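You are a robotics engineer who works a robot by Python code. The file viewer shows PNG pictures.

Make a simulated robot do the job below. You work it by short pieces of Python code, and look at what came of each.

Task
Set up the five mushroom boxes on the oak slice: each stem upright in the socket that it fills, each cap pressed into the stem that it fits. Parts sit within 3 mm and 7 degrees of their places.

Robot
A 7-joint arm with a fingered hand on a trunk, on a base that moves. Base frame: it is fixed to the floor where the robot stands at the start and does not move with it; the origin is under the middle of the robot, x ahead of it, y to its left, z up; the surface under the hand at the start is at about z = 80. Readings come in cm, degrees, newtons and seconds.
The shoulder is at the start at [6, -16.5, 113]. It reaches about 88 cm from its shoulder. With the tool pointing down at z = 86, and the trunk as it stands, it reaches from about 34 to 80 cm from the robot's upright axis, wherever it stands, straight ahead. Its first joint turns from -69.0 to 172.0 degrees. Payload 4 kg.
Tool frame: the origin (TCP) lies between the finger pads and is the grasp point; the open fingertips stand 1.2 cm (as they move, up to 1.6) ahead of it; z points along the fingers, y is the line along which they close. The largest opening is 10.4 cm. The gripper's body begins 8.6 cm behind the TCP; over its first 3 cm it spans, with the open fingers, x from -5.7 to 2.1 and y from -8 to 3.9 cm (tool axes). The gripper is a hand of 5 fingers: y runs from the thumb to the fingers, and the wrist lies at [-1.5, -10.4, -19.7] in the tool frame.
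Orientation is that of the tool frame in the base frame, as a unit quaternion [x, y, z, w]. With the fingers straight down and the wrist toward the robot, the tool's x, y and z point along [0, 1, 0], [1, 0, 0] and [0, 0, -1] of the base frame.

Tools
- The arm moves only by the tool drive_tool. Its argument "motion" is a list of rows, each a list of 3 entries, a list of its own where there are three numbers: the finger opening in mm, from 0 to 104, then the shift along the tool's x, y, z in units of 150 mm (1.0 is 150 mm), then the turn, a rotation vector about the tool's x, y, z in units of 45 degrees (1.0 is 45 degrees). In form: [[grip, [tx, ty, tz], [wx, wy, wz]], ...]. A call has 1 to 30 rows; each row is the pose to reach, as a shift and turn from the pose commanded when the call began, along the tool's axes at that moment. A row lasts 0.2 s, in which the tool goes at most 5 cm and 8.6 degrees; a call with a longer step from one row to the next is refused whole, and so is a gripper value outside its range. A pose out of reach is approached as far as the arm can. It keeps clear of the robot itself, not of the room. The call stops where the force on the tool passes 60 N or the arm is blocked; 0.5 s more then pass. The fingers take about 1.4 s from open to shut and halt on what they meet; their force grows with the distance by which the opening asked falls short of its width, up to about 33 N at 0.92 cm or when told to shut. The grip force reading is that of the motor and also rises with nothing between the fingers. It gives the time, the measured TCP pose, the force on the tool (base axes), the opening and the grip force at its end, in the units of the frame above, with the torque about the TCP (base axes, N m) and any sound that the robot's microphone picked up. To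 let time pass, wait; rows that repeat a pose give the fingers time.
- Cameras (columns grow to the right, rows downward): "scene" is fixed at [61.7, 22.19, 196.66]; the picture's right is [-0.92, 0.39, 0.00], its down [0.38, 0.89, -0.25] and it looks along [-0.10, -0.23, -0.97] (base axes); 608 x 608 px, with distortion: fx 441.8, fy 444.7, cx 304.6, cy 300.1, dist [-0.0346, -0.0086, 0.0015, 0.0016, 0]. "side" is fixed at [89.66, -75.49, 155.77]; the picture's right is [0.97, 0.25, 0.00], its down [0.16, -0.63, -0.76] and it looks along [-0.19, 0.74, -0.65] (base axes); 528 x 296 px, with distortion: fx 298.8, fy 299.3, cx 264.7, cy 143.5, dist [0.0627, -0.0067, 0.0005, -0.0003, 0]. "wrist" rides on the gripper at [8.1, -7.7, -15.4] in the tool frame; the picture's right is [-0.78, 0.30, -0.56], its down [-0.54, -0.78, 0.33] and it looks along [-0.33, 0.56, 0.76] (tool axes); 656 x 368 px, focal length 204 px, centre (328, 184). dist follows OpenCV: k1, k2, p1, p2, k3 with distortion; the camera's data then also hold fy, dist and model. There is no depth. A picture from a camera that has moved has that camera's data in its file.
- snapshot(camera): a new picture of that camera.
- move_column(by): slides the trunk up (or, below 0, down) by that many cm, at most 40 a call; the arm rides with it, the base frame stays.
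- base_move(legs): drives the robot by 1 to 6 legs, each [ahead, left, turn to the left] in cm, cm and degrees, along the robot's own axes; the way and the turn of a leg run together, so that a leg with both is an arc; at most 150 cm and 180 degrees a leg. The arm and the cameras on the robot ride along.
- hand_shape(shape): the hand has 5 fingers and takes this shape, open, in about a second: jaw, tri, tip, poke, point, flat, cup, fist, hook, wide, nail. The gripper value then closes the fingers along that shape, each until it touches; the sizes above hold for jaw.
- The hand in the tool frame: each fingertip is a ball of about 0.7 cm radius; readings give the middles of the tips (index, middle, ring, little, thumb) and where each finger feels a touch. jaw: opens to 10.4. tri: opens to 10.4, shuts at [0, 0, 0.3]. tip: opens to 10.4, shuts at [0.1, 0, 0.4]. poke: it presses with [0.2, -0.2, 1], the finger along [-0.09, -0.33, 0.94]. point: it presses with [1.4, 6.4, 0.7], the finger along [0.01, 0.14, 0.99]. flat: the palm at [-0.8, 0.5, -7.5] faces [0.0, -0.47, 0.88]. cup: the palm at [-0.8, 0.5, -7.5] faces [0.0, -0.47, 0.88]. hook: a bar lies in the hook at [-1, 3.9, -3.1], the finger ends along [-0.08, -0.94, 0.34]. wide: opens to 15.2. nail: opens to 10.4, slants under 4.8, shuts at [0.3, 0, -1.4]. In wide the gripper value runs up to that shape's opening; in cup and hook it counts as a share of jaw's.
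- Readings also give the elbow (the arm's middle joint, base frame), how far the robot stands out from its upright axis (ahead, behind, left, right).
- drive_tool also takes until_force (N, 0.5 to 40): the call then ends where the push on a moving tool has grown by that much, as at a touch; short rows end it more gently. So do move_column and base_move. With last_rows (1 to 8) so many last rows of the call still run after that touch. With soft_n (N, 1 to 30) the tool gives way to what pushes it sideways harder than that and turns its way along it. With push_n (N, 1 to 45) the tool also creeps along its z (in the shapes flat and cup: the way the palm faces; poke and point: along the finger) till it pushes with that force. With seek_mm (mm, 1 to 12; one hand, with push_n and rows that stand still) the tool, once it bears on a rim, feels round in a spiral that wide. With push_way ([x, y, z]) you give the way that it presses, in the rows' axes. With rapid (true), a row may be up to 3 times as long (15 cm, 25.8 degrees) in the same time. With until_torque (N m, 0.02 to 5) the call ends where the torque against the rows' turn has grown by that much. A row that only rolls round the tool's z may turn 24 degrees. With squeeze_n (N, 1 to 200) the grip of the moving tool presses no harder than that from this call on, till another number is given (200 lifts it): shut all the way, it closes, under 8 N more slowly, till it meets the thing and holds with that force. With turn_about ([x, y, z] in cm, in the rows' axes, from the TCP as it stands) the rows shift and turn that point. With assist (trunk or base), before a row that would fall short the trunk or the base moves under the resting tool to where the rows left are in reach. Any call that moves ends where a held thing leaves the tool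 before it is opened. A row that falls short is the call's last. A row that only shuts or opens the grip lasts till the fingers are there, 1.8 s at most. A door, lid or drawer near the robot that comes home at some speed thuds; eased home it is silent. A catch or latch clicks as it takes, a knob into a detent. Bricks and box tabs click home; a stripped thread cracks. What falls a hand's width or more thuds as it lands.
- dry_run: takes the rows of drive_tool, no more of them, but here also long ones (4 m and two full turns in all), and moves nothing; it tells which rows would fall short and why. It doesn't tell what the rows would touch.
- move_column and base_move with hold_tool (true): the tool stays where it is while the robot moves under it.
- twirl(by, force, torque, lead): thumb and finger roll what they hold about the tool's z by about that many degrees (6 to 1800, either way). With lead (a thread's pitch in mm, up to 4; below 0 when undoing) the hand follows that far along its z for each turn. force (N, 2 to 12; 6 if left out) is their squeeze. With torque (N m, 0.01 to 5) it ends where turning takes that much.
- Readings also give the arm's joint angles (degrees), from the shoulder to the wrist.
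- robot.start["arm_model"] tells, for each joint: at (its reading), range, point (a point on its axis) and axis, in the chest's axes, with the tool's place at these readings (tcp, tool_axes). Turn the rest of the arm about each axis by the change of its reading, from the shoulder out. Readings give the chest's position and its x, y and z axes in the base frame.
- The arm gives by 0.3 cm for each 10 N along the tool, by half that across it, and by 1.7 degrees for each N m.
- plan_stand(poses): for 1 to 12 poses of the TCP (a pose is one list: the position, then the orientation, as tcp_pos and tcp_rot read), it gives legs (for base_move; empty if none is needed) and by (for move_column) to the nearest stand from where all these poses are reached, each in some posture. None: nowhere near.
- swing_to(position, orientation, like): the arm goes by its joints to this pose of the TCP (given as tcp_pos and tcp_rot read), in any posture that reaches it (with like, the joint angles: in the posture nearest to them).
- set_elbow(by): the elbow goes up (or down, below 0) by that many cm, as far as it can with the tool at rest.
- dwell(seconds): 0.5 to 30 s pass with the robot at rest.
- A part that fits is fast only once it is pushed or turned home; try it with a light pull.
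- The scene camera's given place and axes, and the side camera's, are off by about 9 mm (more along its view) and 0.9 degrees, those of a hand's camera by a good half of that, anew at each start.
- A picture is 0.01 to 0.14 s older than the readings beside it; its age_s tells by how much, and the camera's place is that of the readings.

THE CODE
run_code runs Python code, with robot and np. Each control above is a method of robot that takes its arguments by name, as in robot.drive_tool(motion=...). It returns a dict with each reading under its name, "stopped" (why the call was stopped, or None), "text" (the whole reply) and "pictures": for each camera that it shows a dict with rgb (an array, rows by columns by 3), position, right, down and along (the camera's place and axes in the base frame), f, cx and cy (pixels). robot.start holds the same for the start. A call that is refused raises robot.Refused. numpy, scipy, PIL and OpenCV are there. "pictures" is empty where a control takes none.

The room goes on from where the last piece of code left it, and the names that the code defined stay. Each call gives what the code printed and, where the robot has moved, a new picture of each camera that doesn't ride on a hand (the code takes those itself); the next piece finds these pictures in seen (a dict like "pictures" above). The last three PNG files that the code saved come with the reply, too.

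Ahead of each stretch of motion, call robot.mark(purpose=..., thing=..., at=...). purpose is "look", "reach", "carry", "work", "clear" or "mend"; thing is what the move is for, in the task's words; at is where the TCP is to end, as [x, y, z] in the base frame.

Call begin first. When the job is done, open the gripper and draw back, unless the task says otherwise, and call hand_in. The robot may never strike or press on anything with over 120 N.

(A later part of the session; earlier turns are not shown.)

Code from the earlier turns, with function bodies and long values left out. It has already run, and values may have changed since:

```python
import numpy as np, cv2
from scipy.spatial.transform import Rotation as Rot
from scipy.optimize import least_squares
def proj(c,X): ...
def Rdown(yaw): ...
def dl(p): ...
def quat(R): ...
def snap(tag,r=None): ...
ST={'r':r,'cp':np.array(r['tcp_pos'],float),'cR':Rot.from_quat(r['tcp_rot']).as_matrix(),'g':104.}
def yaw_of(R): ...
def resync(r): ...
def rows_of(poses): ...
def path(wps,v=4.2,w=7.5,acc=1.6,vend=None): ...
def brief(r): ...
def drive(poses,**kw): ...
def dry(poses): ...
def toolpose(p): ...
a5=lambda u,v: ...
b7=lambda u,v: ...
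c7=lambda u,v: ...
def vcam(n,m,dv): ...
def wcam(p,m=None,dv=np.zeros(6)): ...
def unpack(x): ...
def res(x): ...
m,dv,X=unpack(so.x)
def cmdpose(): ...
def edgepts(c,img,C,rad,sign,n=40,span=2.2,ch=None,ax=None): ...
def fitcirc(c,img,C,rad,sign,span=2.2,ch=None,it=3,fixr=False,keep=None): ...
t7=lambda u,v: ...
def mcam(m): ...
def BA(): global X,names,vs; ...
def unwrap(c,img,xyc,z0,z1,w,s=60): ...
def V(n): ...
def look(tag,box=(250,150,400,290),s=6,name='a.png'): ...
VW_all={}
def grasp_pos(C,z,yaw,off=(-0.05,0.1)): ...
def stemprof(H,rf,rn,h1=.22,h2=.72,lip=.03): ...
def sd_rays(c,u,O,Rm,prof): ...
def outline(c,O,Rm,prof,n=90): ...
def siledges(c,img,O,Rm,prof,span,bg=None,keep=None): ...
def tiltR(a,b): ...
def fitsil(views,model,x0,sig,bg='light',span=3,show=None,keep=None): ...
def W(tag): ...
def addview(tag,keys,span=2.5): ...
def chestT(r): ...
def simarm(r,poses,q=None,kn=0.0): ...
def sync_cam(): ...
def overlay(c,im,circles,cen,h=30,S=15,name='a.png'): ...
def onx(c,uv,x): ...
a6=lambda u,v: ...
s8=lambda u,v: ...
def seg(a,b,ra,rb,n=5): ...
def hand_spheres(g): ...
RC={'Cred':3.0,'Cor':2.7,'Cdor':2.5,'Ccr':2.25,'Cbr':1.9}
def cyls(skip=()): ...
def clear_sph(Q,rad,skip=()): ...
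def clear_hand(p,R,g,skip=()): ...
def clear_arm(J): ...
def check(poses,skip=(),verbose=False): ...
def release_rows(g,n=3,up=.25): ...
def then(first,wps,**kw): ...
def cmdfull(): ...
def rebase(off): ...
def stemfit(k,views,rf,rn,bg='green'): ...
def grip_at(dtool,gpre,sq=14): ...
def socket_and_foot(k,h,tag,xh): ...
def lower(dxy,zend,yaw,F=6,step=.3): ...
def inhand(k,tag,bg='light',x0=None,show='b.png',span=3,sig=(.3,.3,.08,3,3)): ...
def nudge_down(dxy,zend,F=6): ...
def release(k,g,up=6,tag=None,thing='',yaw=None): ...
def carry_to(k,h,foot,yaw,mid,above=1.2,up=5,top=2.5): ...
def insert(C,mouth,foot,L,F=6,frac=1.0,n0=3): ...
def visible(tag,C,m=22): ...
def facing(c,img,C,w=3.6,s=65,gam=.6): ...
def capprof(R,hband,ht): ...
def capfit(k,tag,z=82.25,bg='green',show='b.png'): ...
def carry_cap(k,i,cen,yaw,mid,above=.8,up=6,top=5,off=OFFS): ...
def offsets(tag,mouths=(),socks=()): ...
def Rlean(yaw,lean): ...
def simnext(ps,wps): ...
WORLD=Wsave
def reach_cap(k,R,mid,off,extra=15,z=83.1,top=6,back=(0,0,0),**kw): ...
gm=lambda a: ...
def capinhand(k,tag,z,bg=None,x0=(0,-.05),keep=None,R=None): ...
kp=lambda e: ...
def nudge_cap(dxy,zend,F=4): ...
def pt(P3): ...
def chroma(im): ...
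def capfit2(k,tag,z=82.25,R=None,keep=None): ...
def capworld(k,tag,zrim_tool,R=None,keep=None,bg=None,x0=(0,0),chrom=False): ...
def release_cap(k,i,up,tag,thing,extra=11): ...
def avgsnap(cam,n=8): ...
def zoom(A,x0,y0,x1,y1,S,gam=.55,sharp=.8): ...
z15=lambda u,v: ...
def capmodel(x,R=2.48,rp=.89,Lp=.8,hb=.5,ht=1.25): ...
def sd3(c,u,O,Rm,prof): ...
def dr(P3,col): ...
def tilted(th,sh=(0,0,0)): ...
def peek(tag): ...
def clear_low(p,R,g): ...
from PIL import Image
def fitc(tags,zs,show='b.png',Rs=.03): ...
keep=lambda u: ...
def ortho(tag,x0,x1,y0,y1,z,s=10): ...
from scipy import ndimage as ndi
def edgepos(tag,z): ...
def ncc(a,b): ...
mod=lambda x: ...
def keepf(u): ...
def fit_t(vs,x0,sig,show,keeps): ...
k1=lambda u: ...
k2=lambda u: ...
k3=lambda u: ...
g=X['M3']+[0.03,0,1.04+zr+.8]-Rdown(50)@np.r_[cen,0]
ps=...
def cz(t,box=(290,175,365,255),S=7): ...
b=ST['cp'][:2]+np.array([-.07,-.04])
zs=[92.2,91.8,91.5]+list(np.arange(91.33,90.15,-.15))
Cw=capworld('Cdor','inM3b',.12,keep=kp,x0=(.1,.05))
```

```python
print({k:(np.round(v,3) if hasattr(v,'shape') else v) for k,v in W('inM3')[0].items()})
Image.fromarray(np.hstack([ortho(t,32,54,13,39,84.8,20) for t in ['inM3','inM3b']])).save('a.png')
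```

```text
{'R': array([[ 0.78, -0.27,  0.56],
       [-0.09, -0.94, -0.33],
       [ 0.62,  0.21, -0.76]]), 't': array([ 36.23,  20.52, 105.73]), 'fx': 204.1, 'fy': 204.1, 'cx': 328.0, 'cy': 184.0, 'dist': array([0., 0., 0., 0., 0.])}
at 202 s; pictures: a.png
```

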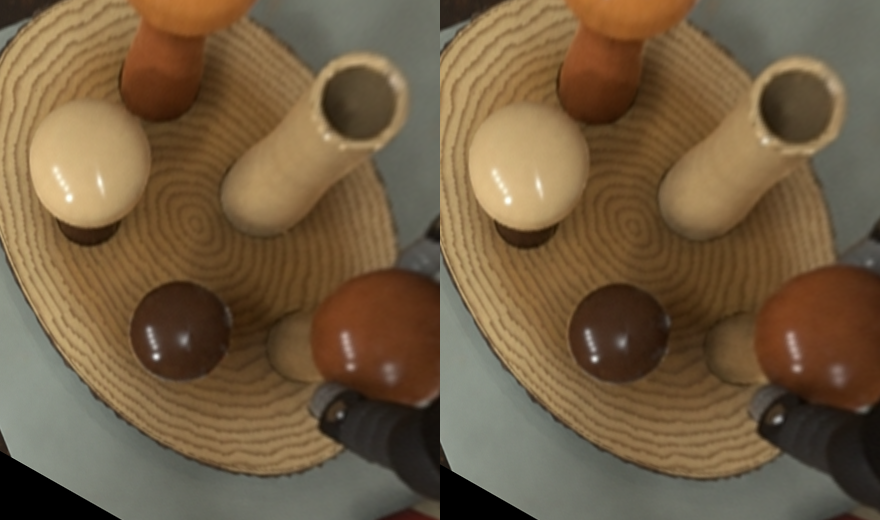

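```python
def slicepts():
    m=np.zeros((520,440),np.uint8)
    cv2.fillPoly(m,[np.array([(160,135),(225,120),(225,45),(265,45),(300,85),(260,130),(210,185),(215,225),(260,248),(310,225),(350,185),(380,200),(385,255),(330,280),(265,305),(255,360),(290,395),(305,450),(240,465),(150,420),(70,330),(25,240),(50,245),(95,255),(130,235),(160,190)])],1)
    cv2.fillPoly(m,[np.array([(5,110),(50,30),(110,10),(110,90),(50,92),(20,140)])],1)
    cv2.circle(m,(181,332),66,0,-1)
    yy,xx=np.nonzero(m[::2,::2]); return np.c_[32+xx/10,39-yy/10,np.full(len(xx),84.8)]
SP=slicepts()
def hp(im):
    f=np.log(im.astype(float).mean(2)+10); return ndi.gaussian_filter(f,.7)-ndi.gaussian_filter(f,2.5)
def align(ta,tb,P=None,rot=False):
    """shift to add to tb's camera so that it agrees with ta's"""
    P=SP if P is None else P
    (ca,ia),(cb,ib)=W(ta),W(tb); A,B=hp(ia),hp(ib)
    def sm(F,c):
        u=proj(c,P); return ndi.map_coordinates(F,[u[:,1],u[:,0]],order=1,mode='nearest')
    a=sm(A,ca); sa=a.std()
    def cam(x):
        c=dict(cb); c['t']=cb['t']+x[:3]
        if len(x)>3: c['R']=cb['R']@Rot.from_rotvec(np.radians(x[3:])).as_matrix().T
        return c
    best=None
    for dx in (-.15,0,.15):
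        for dy in (-.15,0,.15):
            so=least_squares(lambda x:(sm(B,cam(x))-a)/sa,[dx,dy,0],loss='cauchy',f_scale=.7,diff_step=None,x_scale=.1,jac='3-point')
            if best is None or so.cost<best.cost: best=so
    x=best.x
    if rot: x=least_squares(lambda x:np.r_[(sm(B,cam(x))-a)/sa,x[3:]*10],np.r_[x,0,0,0],loss='cauchy',f_scale=.7,x_scale=.1).x
    t,Rt=toolpose(VW_all[tb]); tt=t+x[:3]
    if rot: tt=cb['t']+x[:3]+Rot.from_rotvec(np.radians(x[3:])).apply(t-cb['t'])
    print(tb,'shift',x.round(3),'ncc %.2f'%np.corrcoef(sm(B,cam(x)),a)[0,1],'tool in frame of',ta,tt); return tt
print(toolpose(VW_all['inM3'])[0])
for t in ['rimM3','rimM3b','inM3b']:
    align('inM3',t); align('inM3',t,rot=True)
```

```text
[47.28 21.79 90.77]
rimM3 shift [ 0.08  0.04 -0.11] ncc 0.98 tool in frame of inM3 [47.3  21.82 91.89]
rimM3 shift [ 0.03  0.02 -0.13  0.05 -0.13  0.  ] ncc 0.98 tool in frame of inM3 [47.29 21.82 91.9 ]
rimM3b shift [-0.01  0.09 -0.15] ncc 0.97 tool in frame of inM3 [47.24 21.62 92.45]
rimM3b shift [-0.02  0.01 -0.18  0.16 -0.06  0.1 ] ncc 0.98 tool in frame of inM3 [47.24 21.61 92.44]
inM3b shift [ 0.11  0.15 -0.01] ncc 0.98 tool in frame of inM3 [47.1  21.59 91.07]
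inM3b shift [ 0.1   0.11 -0.03  0.1  -0.05  0.04] ncc 0.98 tool in frame of inM3 [47.1  21.58 91.06]
at 202 s; pictures: none, as the robot has not moved
```

```python
r=nudge_cap([.16,-.03],90.1,F=2.5)
c,im=look('inM3c',box=(200,80,420,320),s=4,name='a.png')
tt=align('inM3','inM3c'); Cw=capworld('Cdor','inM3c',-.05,keep=kp,x0=(.2,0))
```

```text
t 203.7 stop stopped in row 7: the force on the tool changed by as much as was asked; the commanded pose now lies on the row's line, as far along as the tool got tcp [47.23, 21.39, 90.54] err [ 0.09 -0.02  0.36] yaw 50.0 z [ 0.   -0.01 -1.  ] F [-0.5, -0.3, -0.3] M [0.02, -0.01, 0.04] w 4.12 gf 15.3
  tips [[0.85, 2.81, 0.42], [-0.86, 2.69, 0.39], [0.1, -2.95, 0.27]] q [73.1, 29.4, -90.5, 102.1, -143.5, 80.9, -93.4] elbow [60.93, -12.64, 113.84] [ 16.63 -34.68] chest z 122.8
  >> touch: [[0.75, 2.39, 0.35], [-0.85, 2.3, 0.37], -, -, [0.17, -2.53, 0.34]]
  >> joints allow a turn about the tool's z of: [290.0, -60.0]
  >> stopped in row 7: the force on the tool changed by as much as was asked; the commanded pose now lies on the row's line, as far along as the tool got
inM3c tool [47.26 21.39 90.28] yaw 50.0 z [-0.001, -0.004, -1.0] cmd [47.2  21.33 90.3 ]
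inM3c shift [0.06 0.16 0.06] ncc 0.98 tool in frame of inM3 [47.32 21.55 90.34]
Cdor rim centre in tool [ 0.21 -0.03  2.44] n [63] res 0.16 world [47.08 21.51 90.33]
at 204 s; pictures: scene, side, a.png, b.png
```

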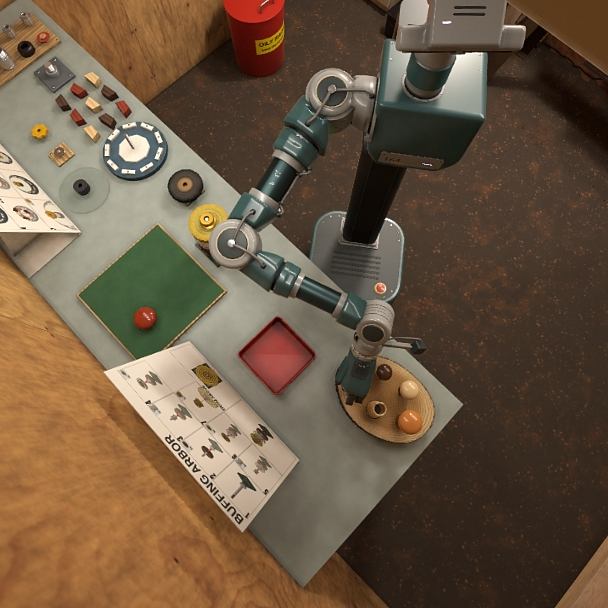

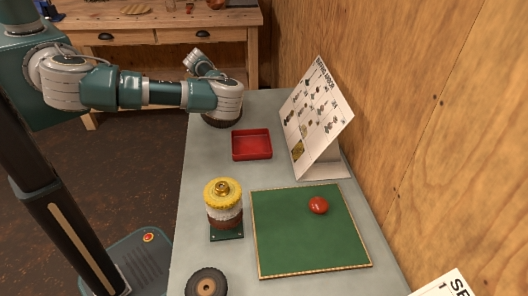

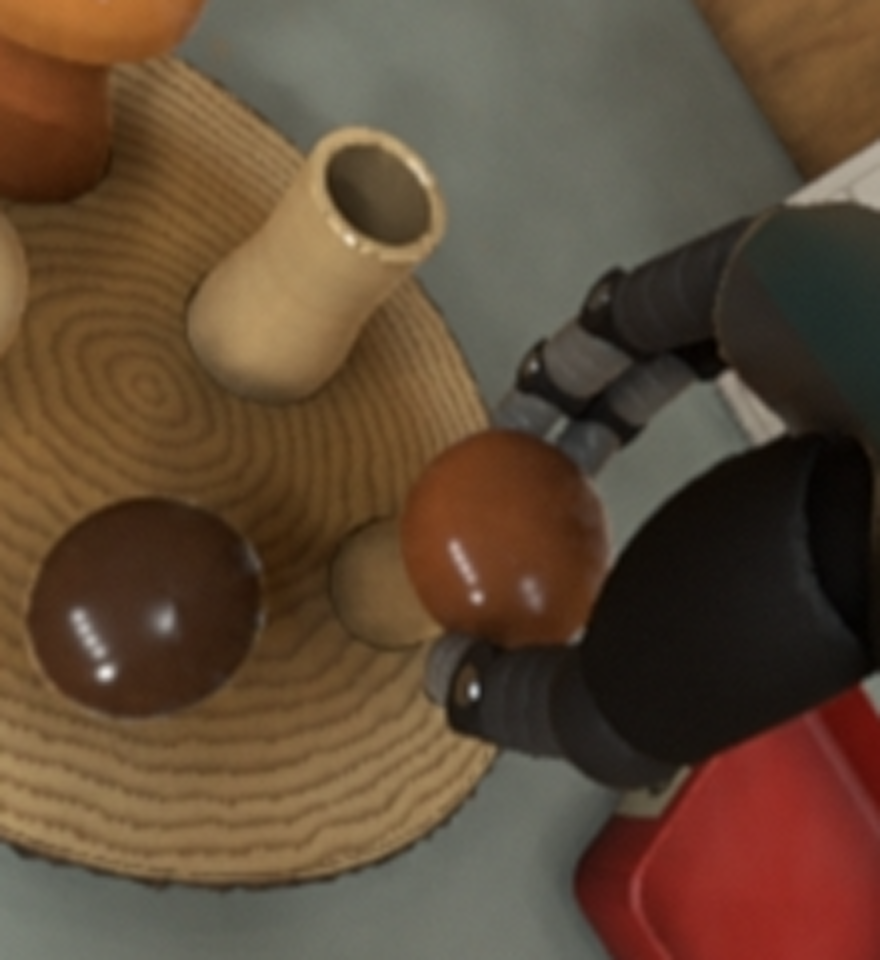

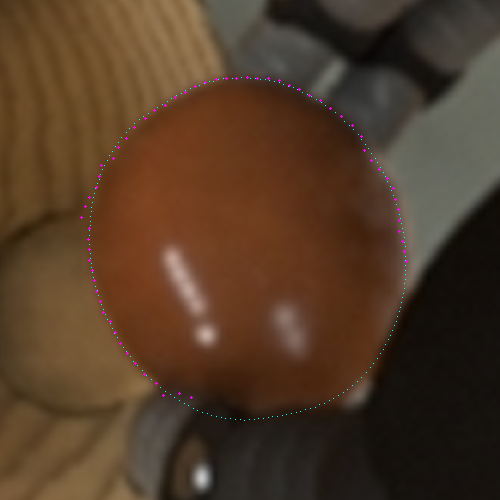

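```python
ST['cp']=ST['at'].copy(); p0=ST['cp'].copy(); Rc=ST['cR']; d=ST['aR']@np.array([.2,.05,0]); d[2]=0
rows=[(p0,Rc,60),(p0,Rc,60),(p0+[0,0,.8],Rc,60),(p0+d*.5+[0,0,2.1],Rc,60),(p0+d+[0,0,3.3],Rc,50),(p0+d+[0,0,3.9],Rc,35),(p0+d+[0,0,3.9],Rc,2)]
print(min(clear_hand(p,R_,g_,('Cdor','S3')) for p,R_,g_ in rows))
robot.mark(purpose='work',thing='dark orange cap',at=[float(a) for a in p0+d+[0,0,2.7]])
r=drive(rows)
c,im=look('topM3',box=(200,80,420,320),s=4,name='a.png')
tt=align('inM3','topM3')
```

```text
(3.2, 'S1')
t 208.2 stop None tcp [47.07, 21.47, 94.21] err [-0.07 -0.09  0.03] yaw 50.0 z [ 0.   -0.01 -1.  ] F [0.8, -0.3, -0.4] M [0.0, 0.01, -0.02] w 0.01 gf 14.7
  tips [[0.87, 0.19, 0.37], [-0.84, 0.14, 0.24], [0.03, -0.44, 0.22]] q [76.6, 29.6, -88.4, 103.9, -139.5, 84.2, -94.8] elbow [61.59, -12.26, 115.87] [ 17.39 -34.57] chest z 122.87
  >> joints allow a turn about the tool's z of: [290.0, -60.0]
  >> heard: snap
topM3 tool [47.27 21.8  94.26] yaw 50.1 z [0.003, -0.004, -1.0] cmd [47.1  21.49 94.18]
topM3 shift [-0.1  -0.07 -0.  ] ncc 0.97 tool in frame of inM3 [47.17 21.73 94.26]
at 208 s; pictures: scene, side, a.png
```

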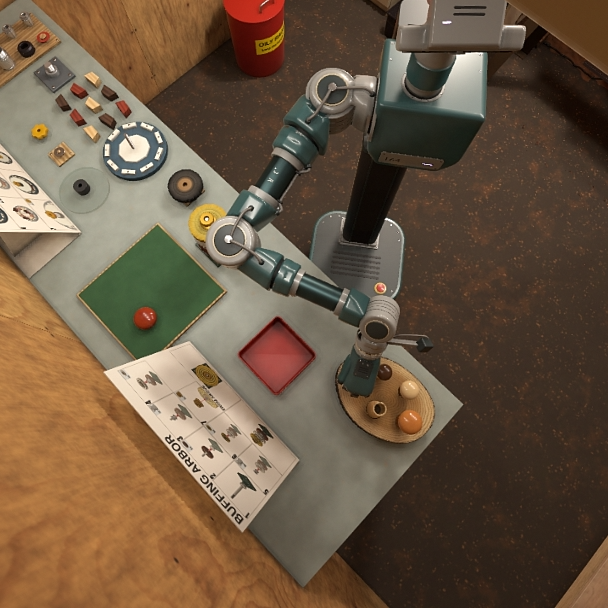

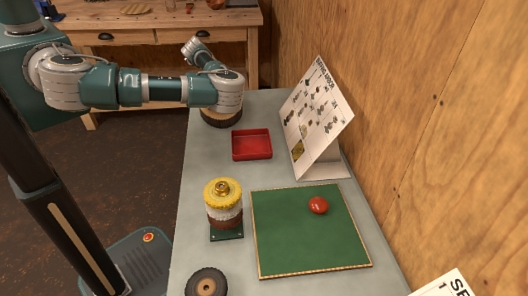

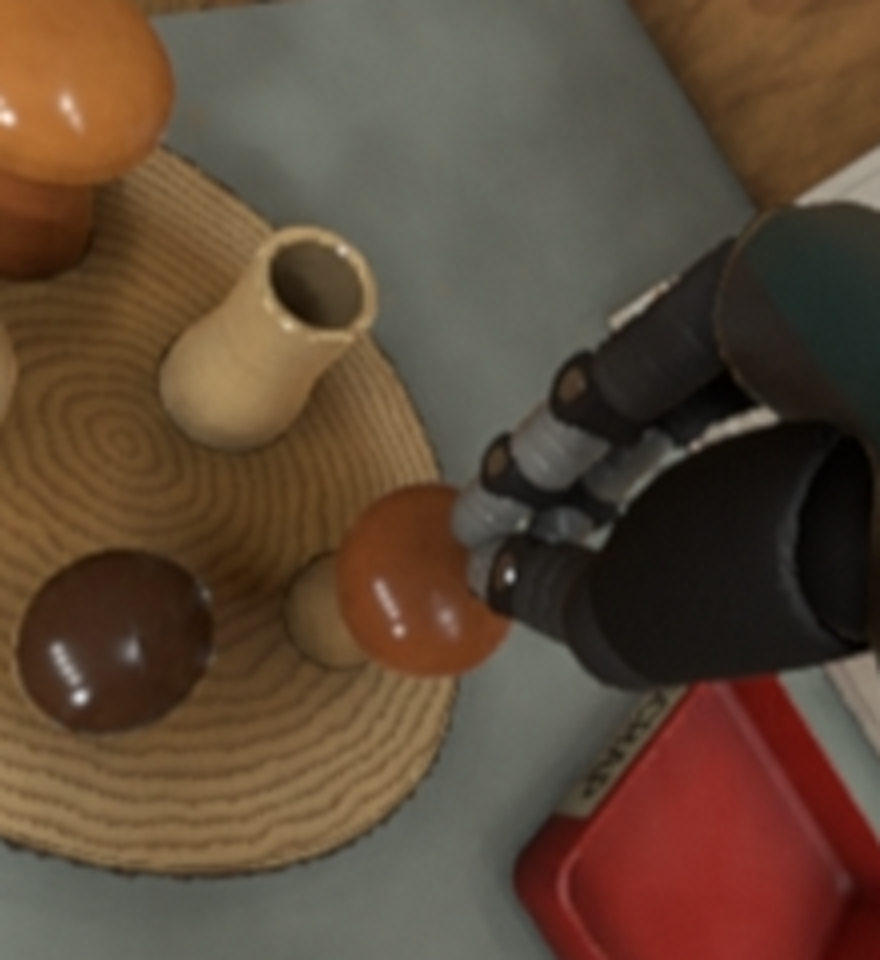

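```python
print([l for l in r['text'].split('\n') if 'heard' in l])
ST['cp']=ST['at'].copy(); p0=ST['cp'].copy()
r=drive([(p0-[0,0,.5],ST['cR'],2)]*9,push_n=12); print(r['text'][:300])
c,im=look('pressM3b',box=(200,80,420,320),s=4,name='a.png')
tt=align('inM3','pressM3b')
```

```text
['heard: snap']
t 210.2 stop None tcp [47.05, 21.64, 92.9] err [-0.22 -0.16 -0.86] yaw 50.0 z [ 0.    0.01 -1.  ] F [0.3, -1.4, 12.1] M [0.04, 0.02, -0.01] w 0.01 gf 14.9
  tips [[0.81, 0.23, 0.26], [-1.03, 0.07, 0.27], [-0.03, -0.28, 0.11]] q [75.3, 29.5, -89.3, 103.0, -141.4, 82.3, -94.1] elbow [61.38, -12.28, 115.27] [ 17.18 -34.51] chest z 122.85
  >> mean force: [0.11, -1.01, 10.4]
  >> touch: [-, -, -, -, [0.13, -0.2, 0.5]]
  >> joints allow a turn about the tool's z of: [290.0, -60.0]
time_s: 210.2
tcp_pos: [47.05, 21.64, 92.9]
tcp_rot: [0.342, 0.94, 0.004, -0.001]
ft_force: [0.3, -1.4, 12.1]
mean force: [0.11, -1.01, 10.4]
moment: [0.04, 0.02, -0.01]
gripper_width: 0.01
grasp_force: 14.9
shape: tri
fingertips: [[0.81, 0.23, 0.26], [-1.03, 0.07, 0.27], [-2.61, -0.39, -6.48], [-3.
pressM3b tool [47.25 21.86 93.  ] yaw 50.1 z [0.0, 0.008, -1.0] cmd [47.06 21.6  92.31]
pressM3b shift [-0.03 -0.02 -0.1 ] ncc 0.98 tool in frame of inM3 [47.22 21.85 92.9 ]
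at 210 s; pictures: scene, side, a.png
```

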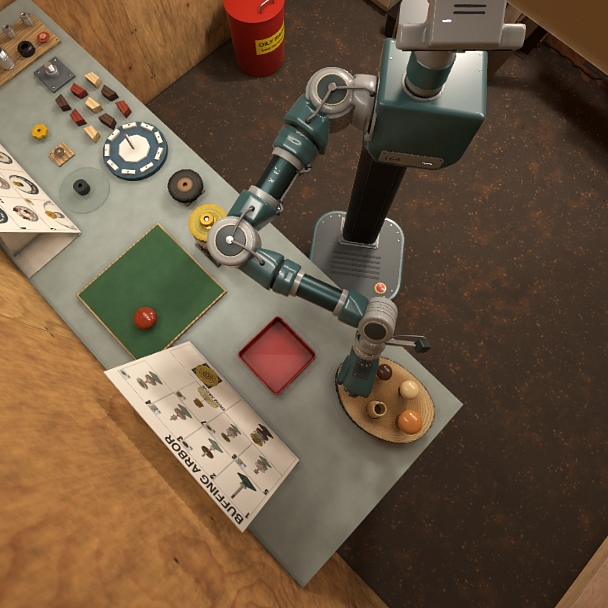

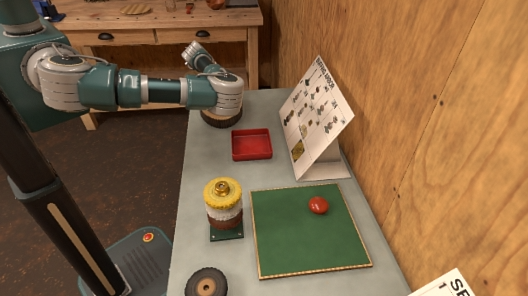

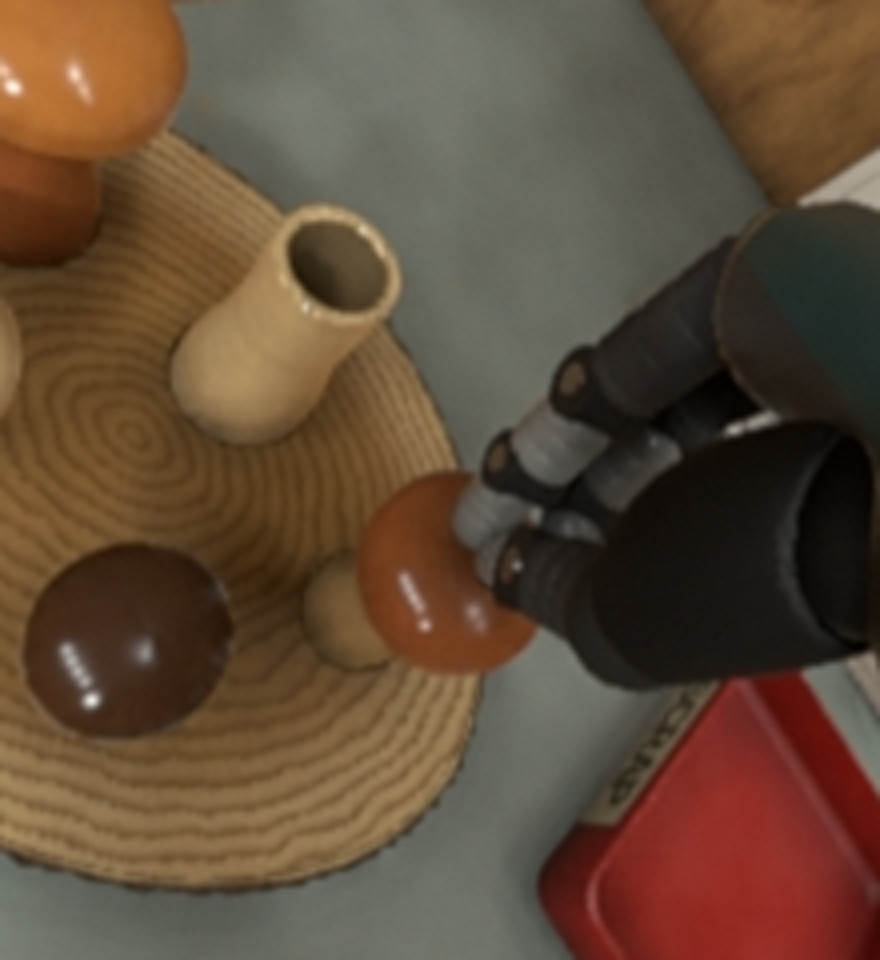

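```python
def capon(k,i,tag,keep=None,show='b.png',ref=None):
    c,im=W(tag); Rr=RC[k]; M=X['M'+i]
    if ref is not None:
        c=dict(c); c['t']=c['t']+ref
    mod=lambda x:(np.r_[x[:3]]-[0,0,.43],np.eye(3),capprof(x[3],.88,Rr*.5))
    x,so,n=fitsil([(c,im)],mod,[M[0],M[1],M[2]+.35,Rr],[.03,.03,.5,.05],bg=None,show=show,span=3,keep=keep)
    print(k,tag,'rim centre - mouth',(x[:3]-M).round(2),'R %.2f'%x[3],n,'res %.2f'%(np.median(np.abs(so.fun))*.4)); return x
for t,ref in (('topM3',[-.1,-.07,0]),('pressM3b',[-.03,-.02,-.1]),('inM3',[0,0,0])):
    capon('Cdor','3',t,ref=np.array(ref),keep=lambda e:(e[:,0]<313)|(e[:,1]>240),show='a.png' if t=='pressM3b' else None)
    capon('Cbr','5',t,ref=np.array(ref),show=None); capon('Ccr','4',t,ref=np.array(ref),show=None)
```

```text
Cdor topM3 rim centre - mouth [0.   0.03 0.41] R 2.44 [61] res 0.17
Cbr topM3 rim centre - mouth [0.01 0.08 0.57] R 1.91 [90] res 0.19
Ccr topM3 rim centre - mouth [-0.03  0.    0.58] R 2.22 [78] res 0.10
Cdor pressM3b rim centre - mouth [0.   0.11 0.4 ] R 2.44 [57] res 0.17
Cbr pressM3b rim centre - mouth [0.01 0.06 0.67] R 1.90 [90] res 0.20
Ccr pressM3b rim centre - mouth [-0.02  0.01  0.49] R 2.22 [89] res 0.15
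Cdor inM3 rim centre - mouth [-0.    0.14  0.09] R 2.35 [42] res 0.31
Cbr inM3 rim centre - mouth [0.01 0.08 0.52] R 1.90 [89] res 0.22
Ccr inM3 rim centre - mouth [-0.02  0.01  0.52] R 2.22 [88] res 0.13
at 210 s; pictures: a.png
```

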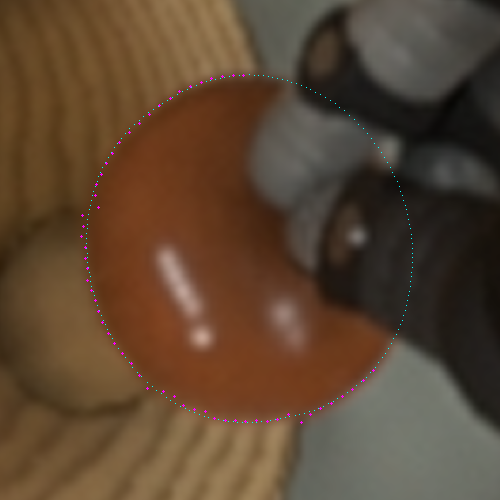

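```python
WORLD['Cdor']=X['M3']+[0,0,.6]
d0,l0=dl(np.array([47.2,21.8,0]))[:2]; print(d0,l0,dl(np.array([90.82,-16.02,0])))
for yaw in (0,8,15):
    ps,g=reach_cap('Cred',Rdown(yaw),[(d0,l0,96,50),(d0+2,l0-11,98,43),(32,-42,97,yaw+6)],[.2,.12,.05],extra=15,z=83.08,top=5.5)
    print(yaw,g,[clear_hand(p,R_,gg,('Cred',)) for p,R_,gg in ps])
```

```text
16.89784591742766 2.3977023277278335 [ 43.04 -49.08]
23 rows; hand (0.1, 'Cdor') row 0 arm (8.0, 'nut') row 22 ik err 0.00 joint margins [91. 53. 53. 14. 24. 27. 72.] end q [  63.   79.  -94.   80. -134.   49.  -93.] elbow z 119
0 [ 90.82 -16.02  83.08] [(0.1, 'Cdor'), (2.7, 'Cdor'), (4.3, 'Cdor'), (6.4, 'Cdor'), (9.6, 'Cdor'), (13.2, 'Cdor'), (17.1, 'Cdor'), (18.4, 'card'), (17.4, 'card'), (16.1, 'arbor'), (13.6, 'arbor'), (11.6, 'arbor'), (10.2, 'arbor'), (10.1, 'card'), (9.4, 'card'), (9.8, 'card'), (10.8, 'card'), (9.5, 'wall'), (9.1, 'wall'), (8.4, 'card'), (7.7, 'card'), (7.3, 'card'), (7.0, 'card')]
23 rows; hand (0.1, 'Cdor') row 0 arm (8.1, 'nut') row 22 ik err 0.00 joint margins [91. 52. 52. 14. 24. 27. 64.] end q [  64.   80.  -95.   80. -133.   42. -101.] elbow z 119
8 [ 90.82 -16.02  83.08] [(0.1, 'Cdor'), (2.7, 'Cdor'), (4.3, 'Cdor'), (6.4, 'Cdor'), (9.6, 'Cdor'), (13.1, 'Cdor'), (17.0, 'Cdor'), (18.4, 'card'), (17.3, 'card'), (16.1, 'card'), (13.5, 'arbor'), (11.0, 'arbor'), (9.6, 'arbor'), (9.7, 'card'), (8.8, 'card'), (9.2, 'card'), (10.2, 'card'), (9.4, 'wall'), (9.0, 'wall'), (9.0, 'wall'), (9.0, 'wall'), (8.6, 'card'), (8.4, 'card')]
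23 rows; hand (0.1, 'Cdor') row 0 arm (8.1, 'nut') row 22 ik err 0.00 joint margins [91. 51. 52. 14. 24. 27. 55.] end q [  64.   81.  -95.   80. -130.   37. -109.] elbow z 120
15 [ 90.82 -16.02  83.08] [(0.1, 'Cdor'), (2.7, 'Cdor'), (4.3, 'Cdor'), (6.4, 'Cdor'), (9.6, 'Cdor'), (13.1, 'Cdor'), (16.9, 'Cdor'), (18.4, 'card'), (17.3, 'card'), (16.1, 'card'), (13.1, 'arbor'), (10.5, 'arbor'), (9.1, 'arbor'), (9.4, 'arbor'), (8.3, 'card'), (8.6, 'card'), (9.7, 'card'), (9.3, 'wall'), (9.0, 'wall'), (9.0, 'wall'), (9.0, 'wall'), (9.0, 'wall'), (9.0, 'wall')]
at 210 s; pictures: scene, side
```

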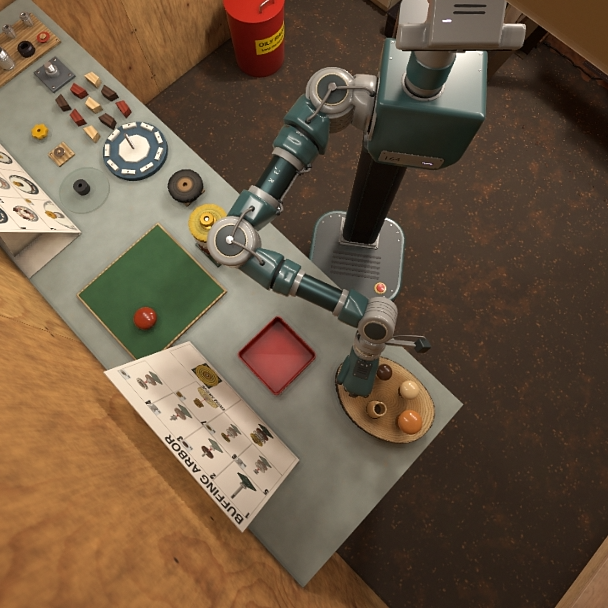

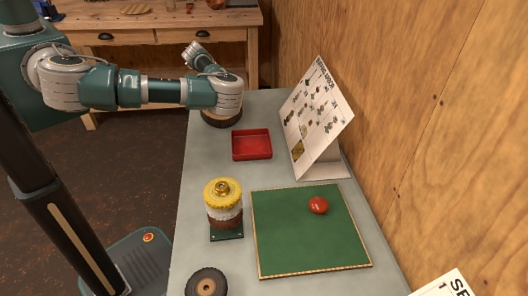

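```python
ps=[(p,R_,2 if i<2 else gg) for i,(p,R_,gg) in enumerate(ps)]
robot.mark(purpose='reach',thing='red cap',at=[float(a) for a in g])
r=drive(ps)
c,im=look('atCred',box=(250,150,400,290),s=6,name='a.png')
x,d=capfit2('Cred','atCred')
```

```text
t 215.2 stop None tcp [90.68, -16.19, 82.96] err [-0.14 -0.17 -0.12] yaw 14.9 z [-0.  0. -1.] F [1.5, 0.1, 0.0] M [-0.02, -0.03, -0.01] w 7.48 gf 0.1
  tips [[0.88, 4.38, 0.4], [-0.86, 4.36, 0.37], [-0.03, -4.55, 0.27]] q [60.3, 82.0, -91.8, 81.7, -132.2, 37.5, -107.3] elbow [64.5, -42.39, 119.65] [  8.72 -63.58] chest z 123.11
  >> joints allow a turn about the tool's z of: [110.0, -20.0]
atCred tool [ 90.83 -16.06  83.13] yaw 14.9 z [-0.001, 0.002, -1.0] cmd [ 90.67 -16.18  82.99]
Cred [ 90.88 -16.1    3.01] n [61] res 0.23 rim centre in tool [-0.05  0.04  0.45]
at 215 s; pictures: scene, side, a.png, b.png
```

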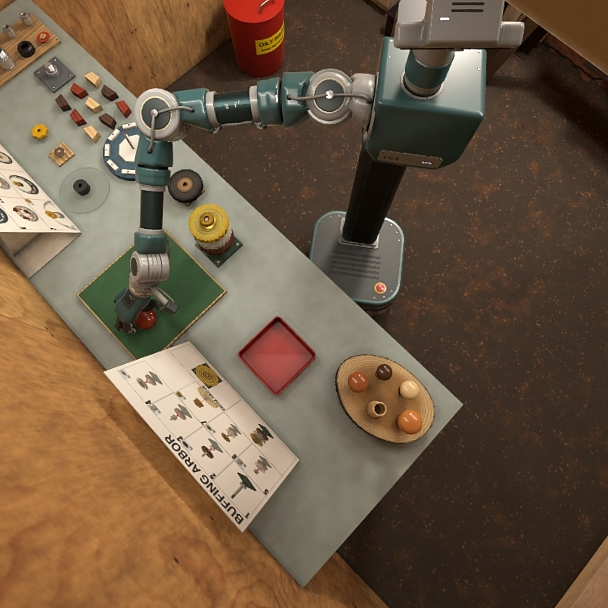

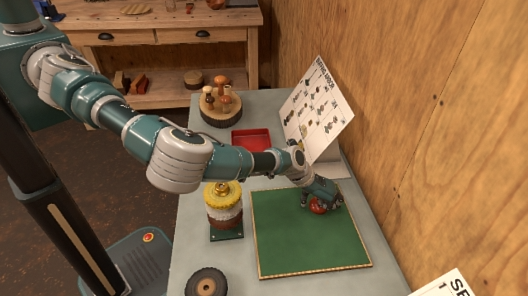

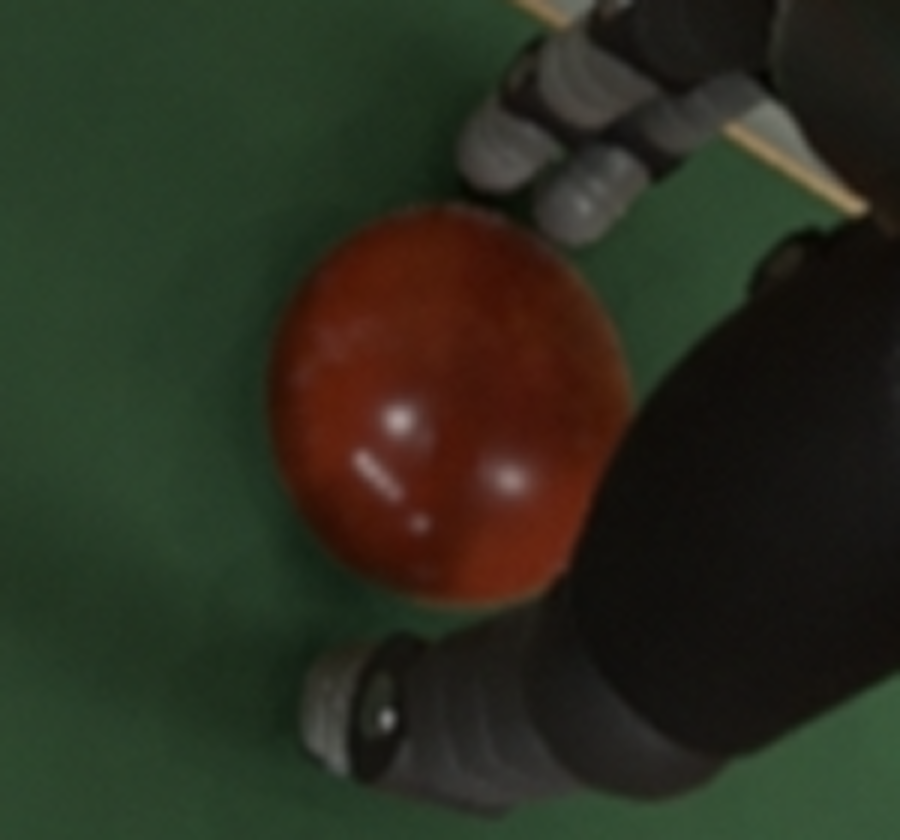

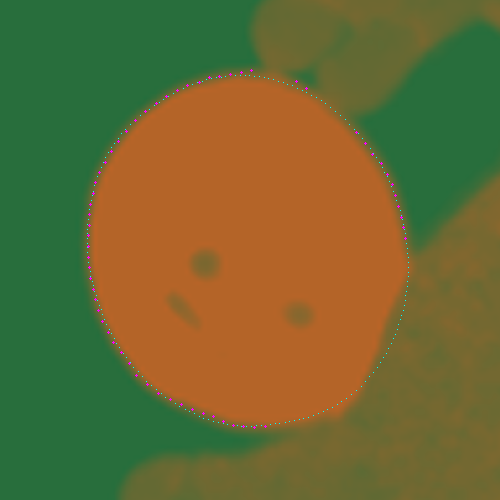

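```python
r=grip_at([0,0,0],74,sq=15)
c,im=look('gripCred',box=(250,150,400,290),s=6,name='a.png')
kr=lambda e:(e[:,1]<243)&((e[:,0]<335)|(e[:,1]<214))
for z in (.25,.4): capworld('Cred','gripCred',z,keep=kr)
```

```text
t 216.6 stop None tcp [90.68, -16.19, 82.98] err [-0.15 -0.13 -0.15] yaw 14.9 z [-0.  0. -1.] F [1.2, -0.8, -0.2] M [0.0, 0.0, -0.01] w 5.52 gf 14.2
  tips [[0.87, 3.3, 0.34], [-0.86, 3.36, 0.43], [-0.07, -3.65, 0.29]] q [60.3, 82.0, -91.8, 81.7, -132.2, 37.6, -107.3] elbow [64.5, -42.39, 119.65] [  8.72 -63.58] chest z 123.11
  >> mean force: [0.26, -0.1, 0.26]
  >> touch: [[0.73, 2.7, 0.39], [-0.74, 2.84, 0.44], -, -, [0.0, -3.09, 0.38]]
  >> joints allow a turn about the tool's z of: [110.0, -20.0]
gripCred tool [ 90.83 -16.07  83.16] yaw 14.9 z [-0.0, 0.002, -1.0] cmd [ 90.65 -16.17  82.99]
Cred rim centre in tool [ 0.04 -0.31  2.94] n [53] res 0.19 world [ 90.52 -16.11  82.91]
Cred rim centre in tool [-0.04 -0.23  2.97] n [53] res 0.16 world [ 90.62 -16.16  82.75]
at 217 s; pictures: scene, side, a.png, b.png
```

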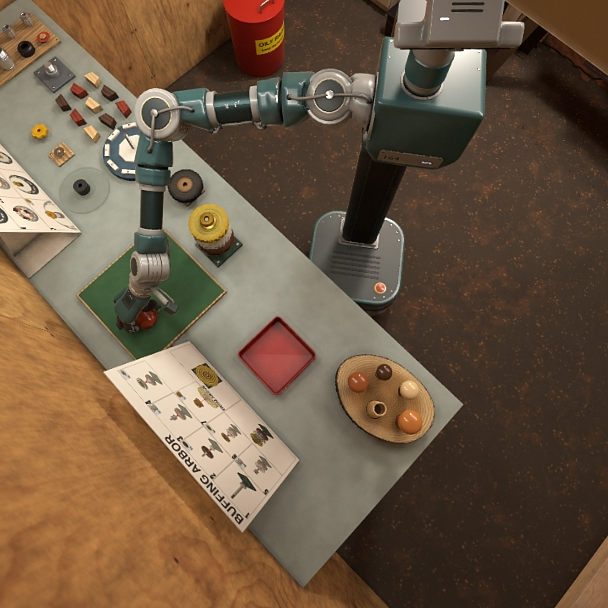

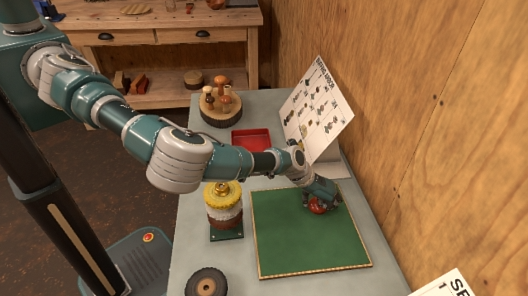

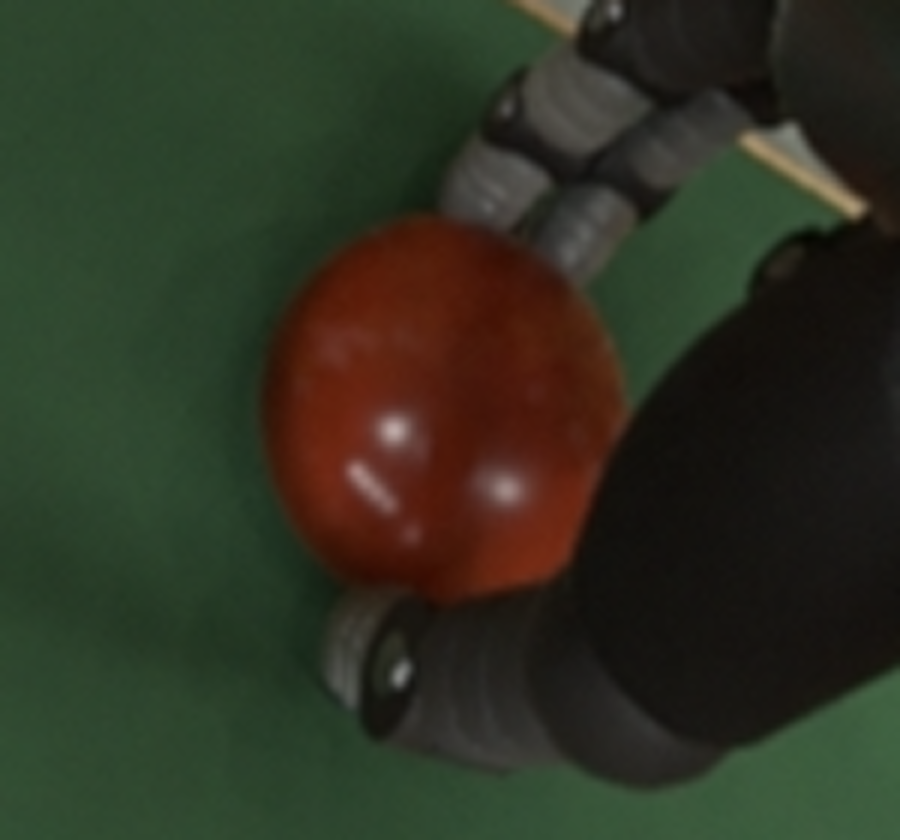

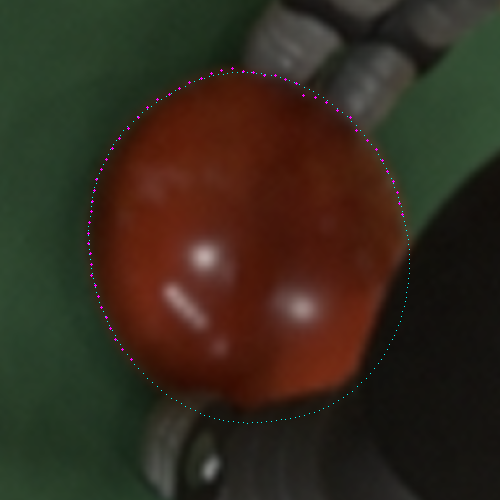

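```python
ps,g,L=carry_cap('Cred','1',np.array([-.05,-.2]),45,[(34,-41,97,22),(22.5,-4,100,41)],above=.55,up=6,top=4,off=np.array([.15,.13,.08]))
print(g,L)
for p,R_,_ in ps: print(p.round(1),round(yaw_of(R_)),clear_hand(p,R_,60,('Cred','S1')))
```

```text
24 rows; hand (1.9, 'S1') row 23 arm (8.7, 'nut') row 0 ik err 0.00 joint margins [90. 39. 56. 21. 24. 25. 55.] end q [  76.   16.  -86.   84. -140.   84.  -96.] elbow z 115
load clearance [9.1, 9.1, 8.9, 8.0, 8.1, 9.3, 10.9, 12.7, 14.1, 15.3, 16.3, 17.2, 15.5, 12.1, 9.0, 6.5, 5.1, 4.7, 5.1, 5.4, 4.0, 3.0, 2.5, 2.3]
[45.26 29.33 94.38] 1.7050607571492264
[ 90.8 -16.   84.1] 15 (9.5, 'wall')
[ 90.8 -16.   86.8] 15 (9.5, 'wall')
[ 90.3 -15.9  90.7] 15 (9.9, 'wall')
[ 87.4 -15.   93.5] 17 (8.7, 'card')
[ 83.9 -13.8  95.4] 19 (7.5, 'card')
[ 80.2 -12.4  96.8] 21 (8.1, 'card')
[ 76.8 -10.2  97.6] 24 (9.7, 'card')
[73.7 -7.5 98.1] 26 (11.5, 'card')
[70.9 -4.4 98.6] 29 (12.9, 'card')
[68.4 -1.1 99. ] 31 (14.0, 'card')
[66.   2.3 99.3] 33 (15.0, 'card')
[63.6  5.7 99.6] 35 (15.9, 'card')
[61.3  9.2 99.8] 37 (16.7, 'card')
[58.9 12.6 99.9] 38 (13.8, 'Cdor')
[ 56.4  16.  100. ] 40 (10.6, 'Cdor')
[ 53.8  19.2 100. ] 41 (8.0, 'Cdor')
[51.3 22.2 99.9] 43 (6.6, 'Cdor')
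[49.1 24.8 99.7] 44 (6.4, 'Cdor')
[47.2 27.  99.3] 44 (6.4, 'Cdor')
[45.7 28.9 98.9] 45 (7.0, 'Cdor')
[45.3 29.3 97.3] 45 (6.0, 'Cor')
[45.3 29.3 95.8] 45 (5.1, 'Cor')
[45.3 29.3 94.8] 45 (4.7, 'Cdor')
[45.3 29.3 94.4] 45 (4.4, 'Cdor')
at 217 s; pictures: scene, side
```

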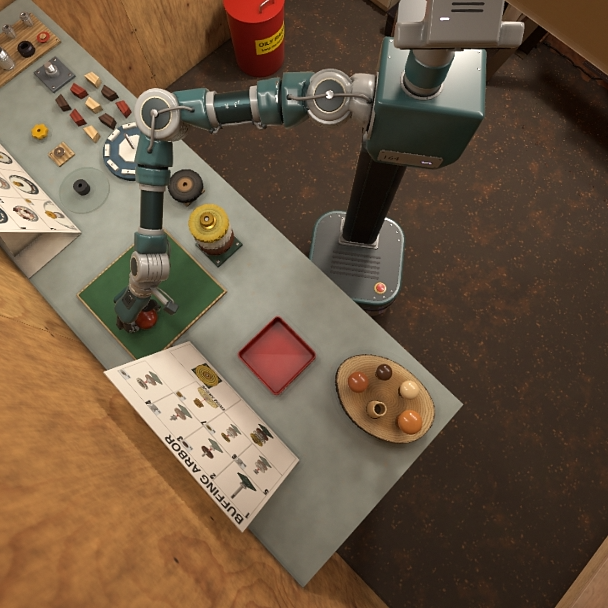

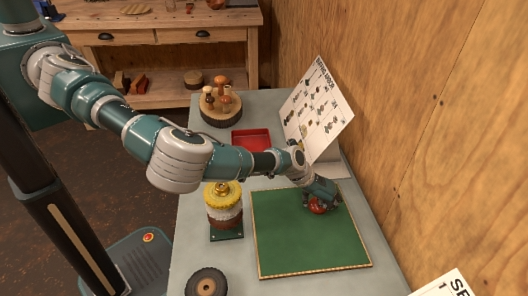

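```python
robot.mark(purpose='carry',thing='red cap',at=[float(a) for a in g])
r=drive(ps)
c,im=look('rimM1',box=(200,100,420,340),s=4,name='a.png')
offsets('rimM1',(),('H1',)); Cw=capworld('Cred','rimM1',.42,keep=kr,x0=(-.05,-.2))
Image.fromarray(np.hstack([ortho(t,32,54,13,39,84.8,20) for t in ['inM3','rimM1']])).save('c.png')
```

```text
t 221.8 stop None tcp [45.2, 29.07, 94.46] err [-0.06 -0.26  0.08] yaw 45.0 z [ 0.  0. -1.] F [-0.1, -1.2, -0.5] M [-0.03, 0.0, -0.03] w 4.98 gf 15.1
  tips [[0.84, 3.21, 0.46], [-0.95, 3.28, 0.4], [0.01, -3.52, 0.34]] q [77.9, 16.3, -88.2, 85.5, -138.7, 83.5, -94.4] elbow [56.43, -6.21, 115.97] [ 14.89 -27.03] chest z 122.96
  >> touch: [[0.89, 2.78, 0.4], [-0.73, 2.82, 0.34], -, -, [-0.01, -2.99, 0.55]]
  >> joints allow a turn about the tool's z of: [90.0, -60.0]
rimM1 tool [45.27 29.25 94.53] yaw 44.9 z [0.002, 0.002, -1.0] cmd [45.07 29.22 94.32]
H1 d [-0.15  0.04  0.  ] e 0.028 n 16
Cred rim centre in tool [ 0.04 -0.19  2.94] n [54] res 0.24 world [45.11 29.14 94.11]
at 222 s; pictures: scene, side, a.png, b.png, c.png
```

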